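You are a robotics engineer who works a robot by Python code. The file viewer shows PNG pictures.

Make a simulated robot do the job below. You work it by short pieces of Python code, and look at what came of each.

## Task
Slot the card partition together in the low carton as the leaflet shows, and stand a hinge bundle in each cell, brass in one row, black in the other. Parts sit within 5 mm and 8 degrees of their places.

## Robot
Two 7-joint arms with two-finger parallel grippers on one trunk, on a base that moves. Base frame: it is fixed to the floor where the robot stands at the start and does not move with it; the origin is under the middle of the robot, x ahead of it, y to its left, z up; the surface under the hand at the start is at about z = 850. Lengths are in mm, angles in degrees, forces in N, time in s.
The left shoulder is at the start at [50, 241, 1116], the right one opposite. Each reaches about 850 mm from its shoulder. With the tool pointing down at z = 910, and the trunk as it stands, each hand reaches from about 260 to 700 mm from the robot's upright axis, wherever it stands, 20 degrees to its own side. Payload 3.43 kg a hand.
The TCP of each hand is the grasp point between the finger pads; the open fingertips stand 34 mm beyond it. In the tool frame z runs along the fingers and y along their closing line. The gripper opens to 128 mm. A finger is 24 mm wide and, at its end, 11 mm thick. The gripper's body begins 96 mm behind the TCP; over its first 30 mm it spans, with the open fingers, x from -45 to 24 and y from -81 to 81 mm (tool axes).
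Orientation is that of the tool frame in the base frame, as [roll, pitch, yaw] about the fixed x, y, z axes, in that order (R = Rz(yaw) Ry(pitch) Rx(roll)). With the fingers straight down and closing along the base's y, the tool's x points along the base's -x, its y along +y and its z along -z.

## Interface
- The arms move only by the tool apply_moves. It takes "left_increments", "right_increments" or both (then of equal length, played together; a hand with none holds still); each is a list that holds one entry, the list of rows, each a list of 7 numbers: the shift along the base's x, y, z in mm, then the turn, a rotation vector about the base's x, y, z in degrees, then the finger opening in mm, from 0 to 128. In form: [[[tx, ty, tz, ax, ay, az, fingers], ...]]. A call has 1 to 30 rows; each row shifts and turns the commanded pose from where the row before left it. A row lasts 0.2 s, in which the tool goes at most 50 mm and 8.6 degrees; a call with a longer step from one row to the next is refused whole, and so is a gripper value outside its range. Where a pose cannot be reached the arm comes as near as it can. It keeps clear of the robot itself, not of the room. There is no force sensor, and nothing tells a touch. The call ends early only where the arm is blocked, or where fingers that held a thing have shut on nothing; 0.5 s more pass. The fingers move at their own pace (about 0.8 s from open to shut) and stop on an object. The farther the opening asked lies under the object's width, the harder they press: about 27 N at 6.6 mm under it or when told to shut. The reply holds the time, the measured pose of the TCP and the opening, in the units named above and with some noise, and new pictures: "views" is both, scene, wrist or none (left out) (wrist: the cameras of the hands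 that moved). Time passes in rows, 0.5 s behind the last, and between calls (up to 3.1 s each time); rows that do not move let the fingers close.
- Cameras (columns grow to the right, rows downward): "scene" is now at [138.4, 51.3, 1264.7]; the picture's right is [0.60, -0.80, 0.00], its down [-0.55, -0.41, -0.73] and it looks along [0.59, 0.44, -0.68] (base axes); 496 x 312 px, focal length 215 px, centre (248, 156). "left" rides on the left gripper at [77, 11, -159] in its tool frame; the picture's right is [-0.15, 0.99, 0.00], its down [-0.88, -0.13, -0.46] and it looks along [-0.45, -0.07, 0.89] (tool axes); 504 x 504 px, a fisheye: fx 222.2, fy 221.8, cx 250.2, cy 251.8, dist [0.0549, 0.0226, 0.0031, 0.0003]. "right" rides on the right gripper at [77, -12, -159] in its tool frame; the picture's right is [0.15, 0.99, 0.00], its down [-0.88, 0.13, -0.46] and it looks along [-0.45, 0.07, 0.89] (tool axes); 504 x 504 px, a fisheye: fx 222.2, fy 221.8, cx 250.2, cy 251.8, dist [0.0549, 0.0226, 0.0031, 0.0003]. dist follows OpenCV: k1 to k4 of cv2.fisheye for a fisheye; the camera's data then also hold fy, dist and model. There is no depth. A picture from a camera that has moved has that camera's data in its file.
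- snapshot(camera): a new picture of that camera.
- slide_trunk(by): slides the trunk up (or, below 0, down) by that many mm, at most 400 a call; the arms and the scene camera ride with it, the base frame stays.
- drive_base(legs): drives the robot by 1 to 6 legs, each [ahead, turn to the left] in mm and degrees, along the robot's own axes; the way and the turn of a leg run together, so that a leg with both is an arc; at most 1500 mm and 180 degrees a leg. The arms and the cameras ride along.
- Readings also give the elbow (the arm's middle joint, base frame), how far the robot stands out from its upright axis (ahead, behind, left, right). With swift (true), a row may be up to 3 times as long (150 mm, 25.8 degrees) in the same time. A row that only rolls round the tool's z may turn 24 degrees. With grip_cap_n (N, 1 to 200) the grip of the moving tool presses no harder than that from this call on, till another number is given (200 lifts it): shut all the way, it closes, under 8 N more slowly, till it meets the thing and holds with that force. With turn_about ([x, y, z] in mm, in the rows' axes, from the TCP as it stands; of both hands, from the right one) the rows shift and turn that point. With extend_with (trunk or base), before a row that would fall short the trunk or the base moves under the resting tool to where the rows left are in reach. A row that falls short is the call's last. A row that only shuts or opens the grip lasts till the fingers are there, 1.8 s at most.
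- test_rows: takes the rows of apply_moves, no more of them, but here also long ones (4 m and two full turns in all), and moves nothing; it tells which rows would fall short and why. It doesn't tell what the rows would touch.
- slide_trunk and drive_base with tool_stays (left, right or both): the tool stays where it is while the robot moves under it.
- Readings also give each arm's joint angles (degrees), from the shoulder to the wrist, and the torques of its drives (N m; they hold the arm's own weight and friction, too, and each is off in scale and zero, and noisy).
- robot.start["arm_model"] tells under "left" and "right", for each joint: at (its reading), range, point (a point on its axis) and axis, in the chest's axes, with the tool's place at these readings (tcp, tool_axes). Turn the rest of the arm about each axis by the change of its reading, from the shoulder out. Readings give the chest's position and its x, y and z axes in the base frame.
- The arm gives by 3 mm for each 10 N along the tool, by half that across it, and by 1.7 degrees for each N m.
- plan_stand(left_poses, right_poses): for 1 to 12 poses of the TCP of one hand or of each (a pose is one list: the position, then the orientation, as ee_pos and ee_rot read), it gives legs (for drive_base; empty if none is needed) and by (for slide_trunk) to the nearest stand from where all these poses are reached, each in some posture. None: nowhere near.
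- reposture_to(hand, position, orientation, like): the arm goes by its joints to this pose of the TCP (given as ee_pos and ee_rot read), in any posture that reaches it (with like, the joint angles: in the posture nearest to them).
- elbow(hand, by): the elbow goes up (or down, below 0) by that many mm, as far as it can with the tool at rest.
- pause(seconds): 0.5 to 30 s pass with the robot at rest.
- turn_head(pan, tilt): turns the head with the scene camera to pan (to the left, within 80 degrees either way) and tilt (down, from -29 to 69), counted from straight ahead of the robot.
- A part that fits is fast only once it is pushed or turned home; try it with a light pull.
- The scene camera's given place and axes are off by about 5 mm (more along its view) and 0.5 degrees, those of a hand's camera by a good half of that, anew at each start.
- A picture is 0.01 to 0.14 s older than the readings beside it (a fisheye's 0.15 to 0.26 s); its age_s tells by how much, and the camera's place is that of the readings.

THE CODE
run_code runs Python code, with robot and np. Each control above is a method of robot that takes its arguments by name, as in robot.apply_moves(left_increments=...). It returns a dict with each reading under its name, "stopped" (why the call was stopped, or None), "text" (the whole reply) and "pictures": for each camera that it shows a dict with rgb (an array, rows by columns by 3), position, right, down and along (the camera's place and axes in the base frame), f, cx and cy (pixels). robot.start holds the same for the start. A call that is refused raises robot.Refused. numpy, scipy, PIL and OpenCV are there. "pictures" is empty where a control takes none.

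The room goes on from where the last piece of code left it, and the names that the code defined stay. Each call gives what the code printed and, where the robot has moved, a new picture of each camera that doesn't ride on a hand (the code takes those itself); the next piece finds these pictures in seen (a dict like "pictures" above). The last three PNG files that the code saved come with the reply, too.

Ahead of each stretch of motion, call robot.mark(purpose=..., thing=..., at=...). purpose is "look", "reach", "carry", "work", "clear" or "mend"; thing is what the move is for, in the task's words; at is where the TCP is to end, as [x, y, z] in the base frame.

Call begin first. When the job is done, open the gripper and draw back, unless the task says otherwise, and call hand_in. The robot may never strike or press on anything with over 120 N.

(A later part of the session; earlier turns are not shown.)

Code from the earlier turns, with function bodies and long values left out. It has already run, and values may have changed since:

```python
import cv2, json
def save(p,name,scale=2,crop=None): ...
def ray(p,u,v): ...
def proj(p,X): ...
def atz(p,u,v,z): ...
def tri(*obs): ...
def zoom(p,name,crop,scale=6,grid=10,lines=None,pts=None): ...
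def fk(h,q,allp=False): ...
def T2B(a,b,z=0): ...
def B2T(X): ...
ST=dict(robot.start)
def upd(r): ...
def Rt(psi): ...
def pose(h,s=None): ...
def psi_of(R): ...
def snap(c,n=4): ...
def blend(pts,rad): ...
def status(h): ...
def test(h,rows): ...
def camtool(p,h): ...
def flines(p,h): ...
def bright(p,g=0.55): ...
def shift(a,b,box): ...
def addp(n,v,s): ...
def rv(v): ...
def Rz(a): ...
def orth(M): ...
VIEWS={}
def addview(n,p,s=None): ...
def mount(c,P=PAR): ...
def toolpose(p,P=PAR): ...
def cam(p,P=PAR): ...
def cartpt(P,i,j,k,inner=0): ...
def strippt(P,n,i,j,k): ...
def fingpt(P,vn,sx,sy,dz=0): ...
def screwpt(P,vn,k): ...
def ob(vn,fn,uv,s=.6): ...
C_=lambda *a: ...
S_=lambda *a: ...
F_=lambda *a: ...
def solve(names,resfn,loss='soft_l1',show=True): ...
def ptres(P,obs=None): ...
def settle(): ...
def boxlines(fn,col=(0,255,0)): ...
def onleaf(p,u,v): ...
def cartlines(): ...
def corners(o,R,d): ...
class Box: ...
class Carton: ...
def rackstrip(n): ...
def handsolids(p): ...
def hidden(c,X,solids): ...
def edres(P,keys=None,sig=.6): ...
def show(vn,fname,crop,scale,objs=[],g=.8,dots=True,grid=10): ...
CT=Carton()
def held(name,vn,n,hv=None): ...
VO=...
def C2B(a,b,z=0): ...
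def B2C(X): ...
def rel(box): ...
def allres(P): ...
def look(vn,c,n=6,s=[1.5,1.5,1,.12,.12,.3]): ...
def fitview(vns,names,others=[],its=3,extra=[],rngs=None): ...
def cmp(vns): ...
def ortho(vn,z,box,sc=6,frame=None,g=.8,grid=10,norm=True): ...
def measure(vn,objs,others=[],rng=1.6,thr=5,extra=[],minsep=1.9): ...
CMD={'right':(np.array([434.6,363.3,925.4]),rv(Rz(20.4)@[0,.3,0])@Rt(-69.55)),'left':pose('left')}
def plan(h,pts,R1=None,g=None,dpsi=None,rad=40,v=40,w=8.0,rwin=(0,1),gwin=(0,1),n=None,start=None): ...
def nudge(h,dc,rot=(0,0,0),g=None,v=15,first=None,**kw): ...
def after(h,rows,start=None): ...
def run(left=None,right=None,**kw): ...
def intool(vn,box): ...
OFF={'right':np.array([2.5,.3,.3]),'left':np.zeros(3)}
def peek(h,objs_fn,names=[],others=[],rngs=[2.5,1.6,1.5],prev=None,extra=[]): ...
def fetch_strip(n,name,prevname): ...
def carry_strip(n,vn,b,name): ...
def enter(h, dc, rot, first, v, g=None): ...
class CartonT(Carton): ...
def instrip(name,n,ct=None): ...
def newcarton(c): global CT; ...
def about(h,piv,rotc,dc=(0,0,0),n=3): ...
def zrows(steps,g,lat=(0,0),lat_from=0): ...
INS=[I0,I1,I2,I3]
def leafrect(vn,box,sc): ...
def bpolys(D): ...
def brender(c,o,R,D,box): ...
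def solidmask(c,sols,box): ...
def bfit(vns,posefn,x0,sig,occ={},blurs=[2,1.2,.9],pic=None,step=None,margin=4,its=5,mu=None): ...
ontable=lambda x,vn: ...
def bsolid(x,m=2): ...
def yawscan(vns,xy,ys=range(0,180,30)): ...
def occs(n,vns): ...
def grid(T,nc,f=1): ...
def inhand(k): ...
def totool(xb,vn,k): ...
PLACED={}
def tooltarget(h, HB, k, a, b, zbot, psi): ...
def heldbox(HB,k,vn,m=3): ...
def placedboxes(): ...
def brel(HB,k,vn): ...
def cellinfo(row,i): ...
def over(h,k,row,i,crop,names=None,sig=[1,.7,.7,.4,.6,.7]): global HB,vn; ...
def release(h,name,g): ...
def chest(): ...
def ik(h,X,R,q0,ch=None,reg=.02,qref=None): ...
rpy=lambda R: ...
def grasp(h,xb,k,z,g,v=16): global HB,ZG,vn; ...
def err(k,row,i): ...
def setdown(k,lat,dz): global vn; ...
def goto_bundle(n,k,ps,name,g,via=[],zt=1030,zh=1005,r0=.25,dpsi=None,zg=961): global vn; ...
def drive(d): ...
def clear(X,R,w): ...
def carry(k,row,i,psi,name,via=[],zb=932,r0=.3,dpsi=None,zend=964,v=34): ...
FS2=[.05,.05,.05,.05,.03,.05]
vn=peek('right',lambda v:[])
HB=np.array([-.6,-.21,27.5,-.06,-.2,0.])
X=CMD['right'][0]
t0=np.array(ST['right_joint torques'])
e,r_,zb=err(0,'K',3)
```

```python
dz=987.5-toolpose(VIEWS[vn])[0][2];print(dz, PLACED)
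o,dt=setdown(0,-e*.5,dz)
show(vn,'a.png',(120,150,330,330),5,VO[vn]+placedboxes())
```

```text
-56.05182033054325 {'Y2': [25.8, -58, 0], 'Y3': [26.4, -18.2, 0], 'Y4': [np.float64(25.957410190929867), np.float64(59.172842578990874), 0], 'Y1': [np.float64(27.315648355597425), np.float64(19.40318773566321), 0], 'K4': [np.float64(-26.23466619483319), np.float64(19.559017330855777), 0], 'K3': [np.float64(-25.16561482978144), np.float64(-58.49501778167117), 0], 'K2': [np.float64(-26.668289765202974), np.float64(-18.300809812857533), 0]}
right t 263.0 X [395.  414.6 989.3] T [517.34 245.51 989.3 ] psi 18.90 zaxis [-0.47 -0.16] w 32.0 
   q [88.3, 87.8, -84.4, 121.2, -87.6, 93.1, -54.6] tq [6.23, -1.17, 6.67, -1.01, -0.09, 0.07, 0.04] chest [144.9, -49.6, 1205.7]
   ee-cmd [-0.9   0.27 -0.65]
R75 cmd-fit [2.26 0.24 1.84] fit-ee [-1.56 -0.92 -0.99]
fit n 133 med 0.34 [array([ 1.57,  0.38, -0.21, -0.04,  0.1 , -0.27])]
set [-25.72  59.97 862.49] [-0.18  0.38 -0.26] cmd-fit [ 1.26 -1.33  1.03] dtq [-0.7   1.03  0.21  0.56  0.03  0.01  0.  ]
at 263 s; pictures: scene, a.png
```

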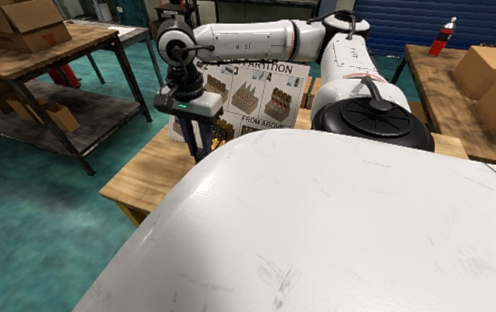

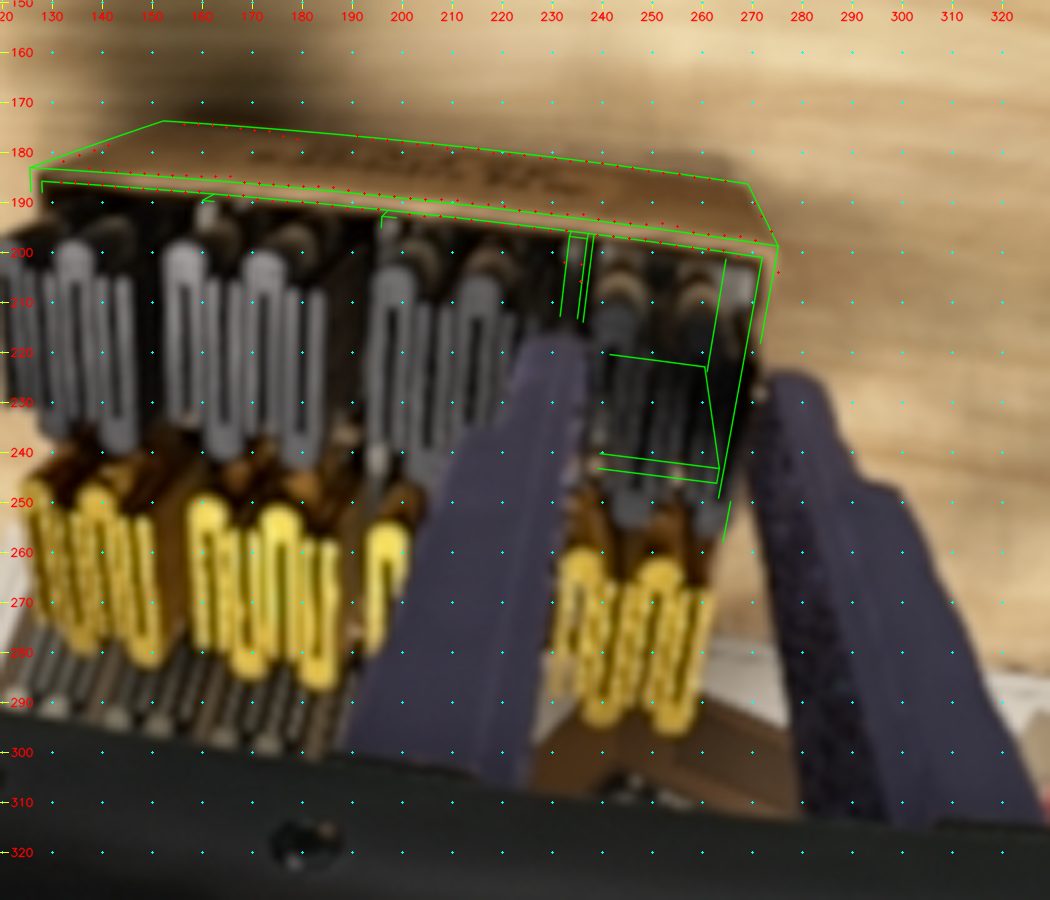

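```python
X=CMD['right'][0]
rows=plan('right',[X+[0,0,110]],g=44,v=35)
print(test('right',rows))
robot.mark(purpose='clear',thing='fourth black hinge bundle',at=[round(X[0],1),round(X[1],1),round(X[2]+110,1)])
run(right=[[0,0,0,0,0,0,44]])
vn=peek('right',lambda v:[]);VO[vn]=[CT]+INS
show(vn,'a.png',(120,150,330,330),5,[])
```

```text
6 rows: every row is in reach
None
right t 264.2 X [395.5 415.6 989.7] T [518.17 246.26 989.7 ] psi 18.90 zaxis [-0.47 -0.16] w 44.0 
   q [88.2, 87.7, -84.3, 121.0, -87.6, 93.1, -54.7] tq [5.05, -0.19, 4.96, -0.69, -0.1, 0.08, -0.01] chest [144.0, -49.5, 1206.0]
   ee-cmd [-0.4   1.27 -0.25]
R76 cmd-fit [2.14 0.13 1.79] fit-ee [-1.93 -1.21 -1.14]
at 265 s; pictures: scene, a.png
```

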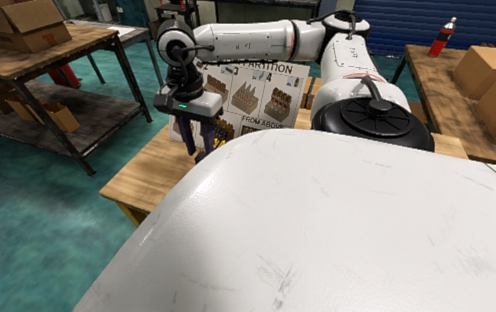

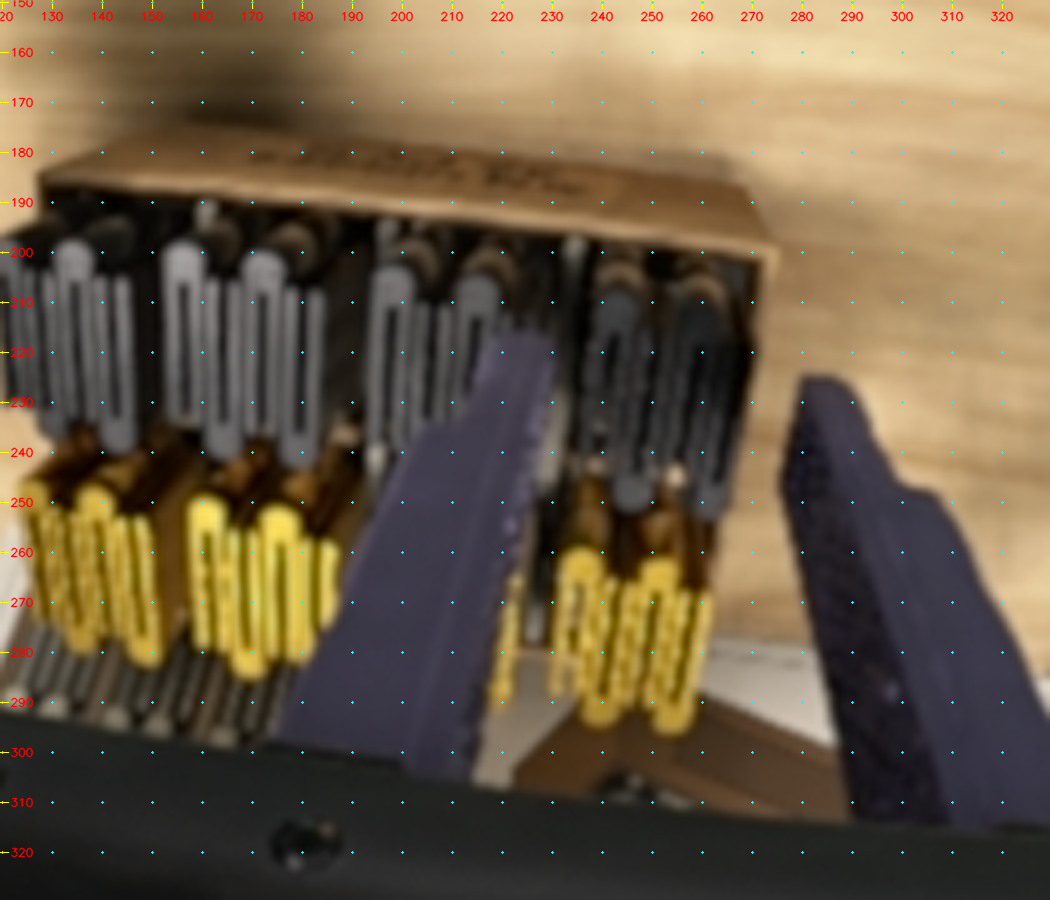

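```python
X=CMD['right'][0]
rows=plan('right',[X+[0,0,110]],g=44,v=35)
for i,r in enumerate(rows):
    if i>=2: r[6]=128
print(np.round(rows,1))
run(right=rows)
vn=peek('right',lambda v:[]);VO[vn]=[CT]+INS
save(VIEWS[vn],'b.png',2)
show(vn,'a.png',(150,140,310,270),6,[])
```

```text
[[  0.    0.    9.2   0.    0.    0.   44. ]
 [  0.    0.   18.3   0.    0.    0.   44. ]
 [  0.    0.   27.5   0.    0.    0.  128. ]
 [  0.    0.   27.5   0.    0.    0.  128. ]
 [  0.    0.   18.3   0.    0.    0.  128. ]
 [  0.    0.    9.2   0.    0.    0.  128. ]]
right t 266.5 X [ 395.   414.1 1101.3] T [ 517.16  245.04 1101.3 ] psi 18.90 zaxis [-0.22 -0.29] w 128.0 
   q [97.6, 82.5, -72.3, 115.5, -77.1, 112.2, -52.2] tq [4.94, -2.81, 4.57, -1.59, -0.13, 0.07, -0.01] chest [144.0, -49.5, 1205.9]
   ee-cmd [-0.9  -0.23  1.35]
R77 cmd-fit [1.82 0.49 1.17] fit-ee [-0.71 -0.26 -2.22]
at 267 s; pictures: scene, b.png, a.png
```

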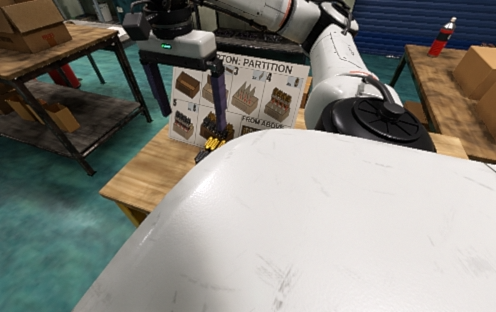

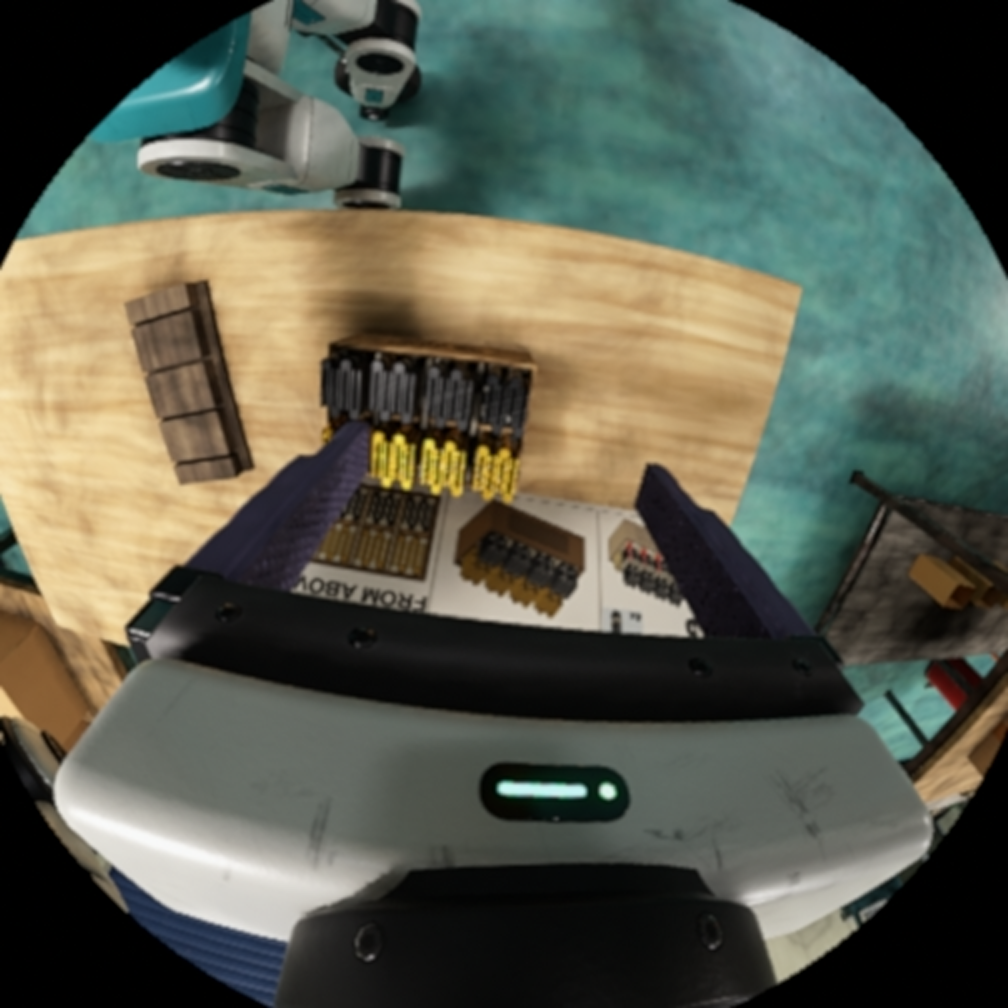

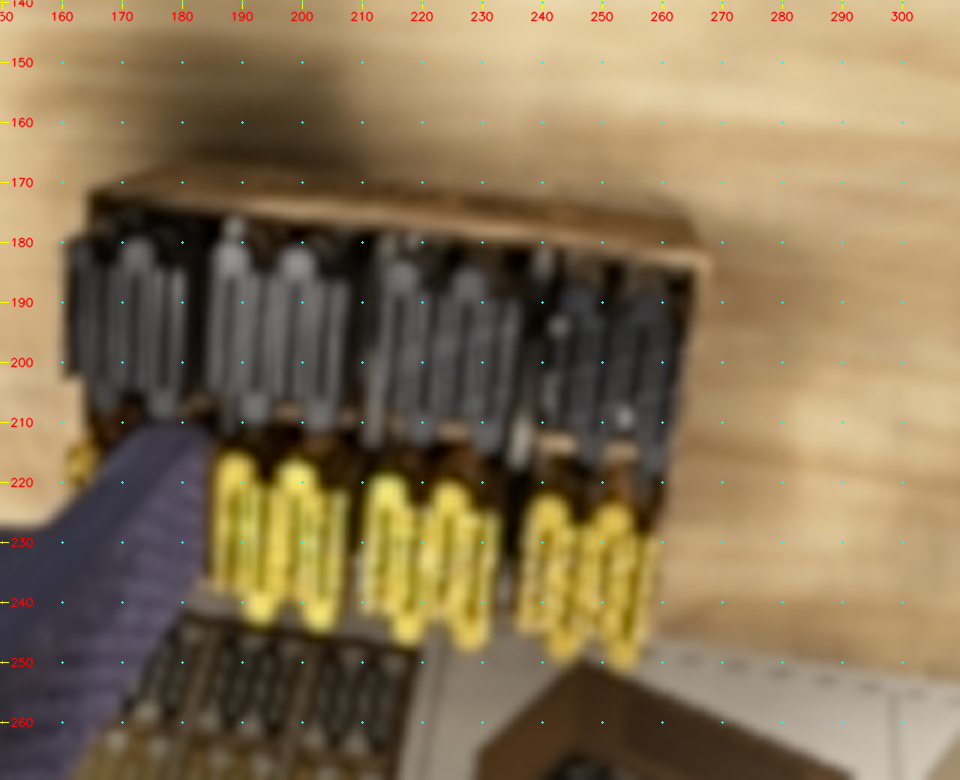

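```python
PLACED['K1']=[-25.8,59.6,0]
for v in ('R76','R77'):
    VO[v]=[CT]+INS
    fitview([v],[],placedboxes(),rngs=[2.5,1.8,1.5])
show('R76','a.png',(100,160,300,310),5,VO['R76']+placedboxes())
ims=[ortho(v,953,(-62,62,-88,88)) for v in ('R76','R77')]
print([type(i) for i in ims])
```

```text
fit n 149 med 0.33 [array([ 1.61,  0.33, -0.32, -0.05,  0.1 , -0.27])]
fit n 49 med 0.28 [array([-2.33, -0.76, -1.04, -0.05,  0.02, -0.11])]
[<class 'numpy.ndarray'>, <class 'numpy.ndarray'>]
at 267 s; pictures: a.png
```

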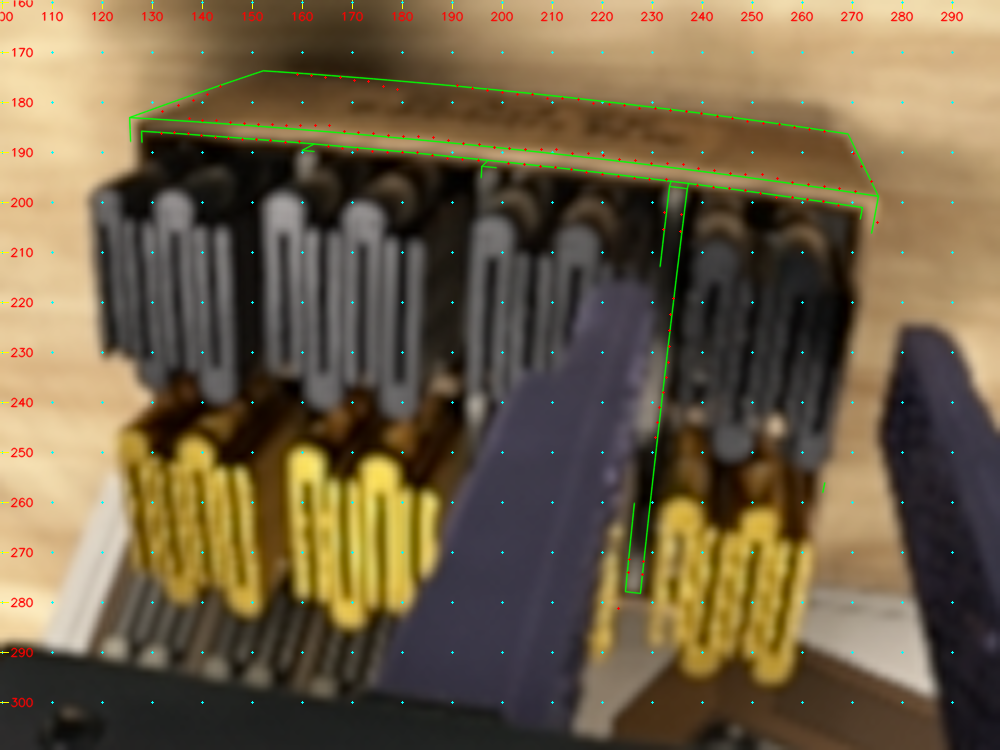

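```python
from PIL import Image
for im,fn in zip(ims,('a.png','b.png')):
    im=im.copy()
    for row in 'YK':
        for i in range(4):
            c,s=cellinfo(row,i)
            p0=(int((88-(c[1]+s[1]/2))*6),int((62-(c[0]+s[0]/2))*6));p1=(int((88-(c[1]-s[1]/2))*6),int((62-(c[0]-s[0]/2))*6))
            cv2.rectangle(im,p0,p1,(0,255,0),1)
    Image.fromarray(im).save(fn)
```

```text
at 267 s; pictures: a.png, b.png
```

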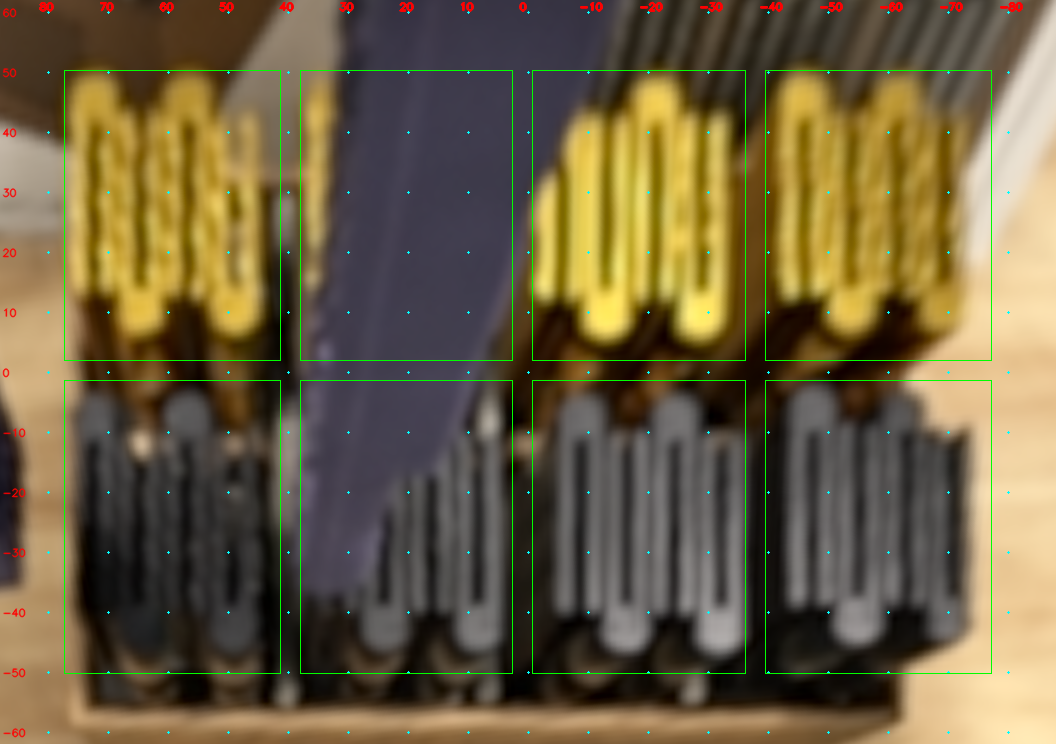

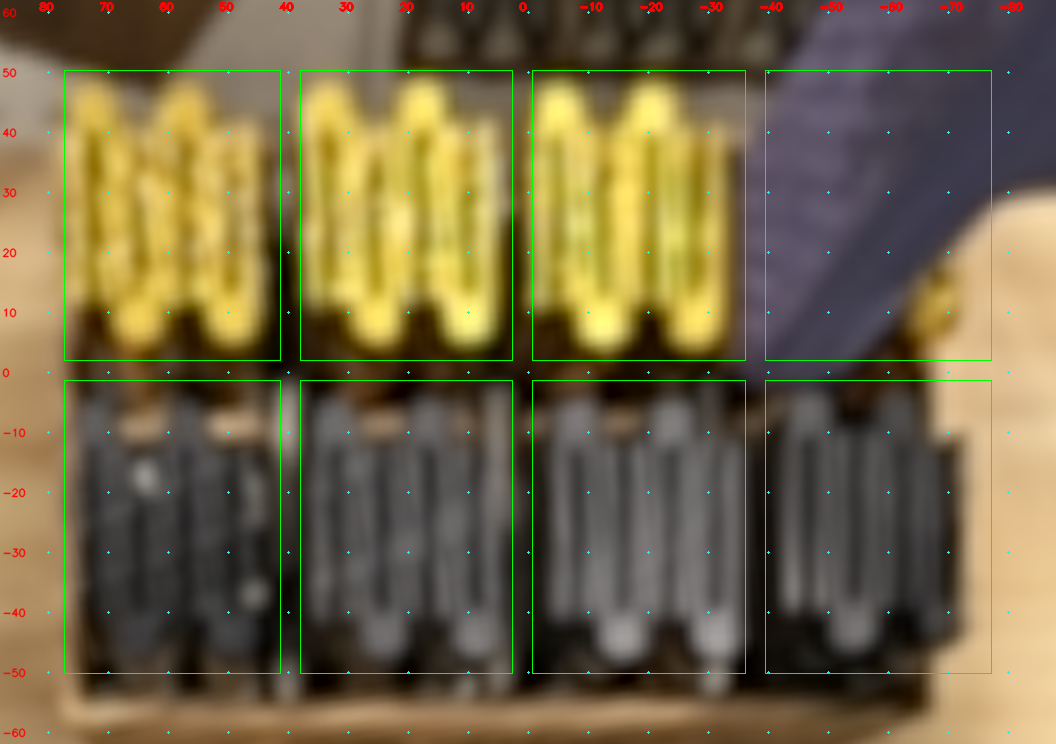

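Request:
hand_in()

```text
Handed in.
```

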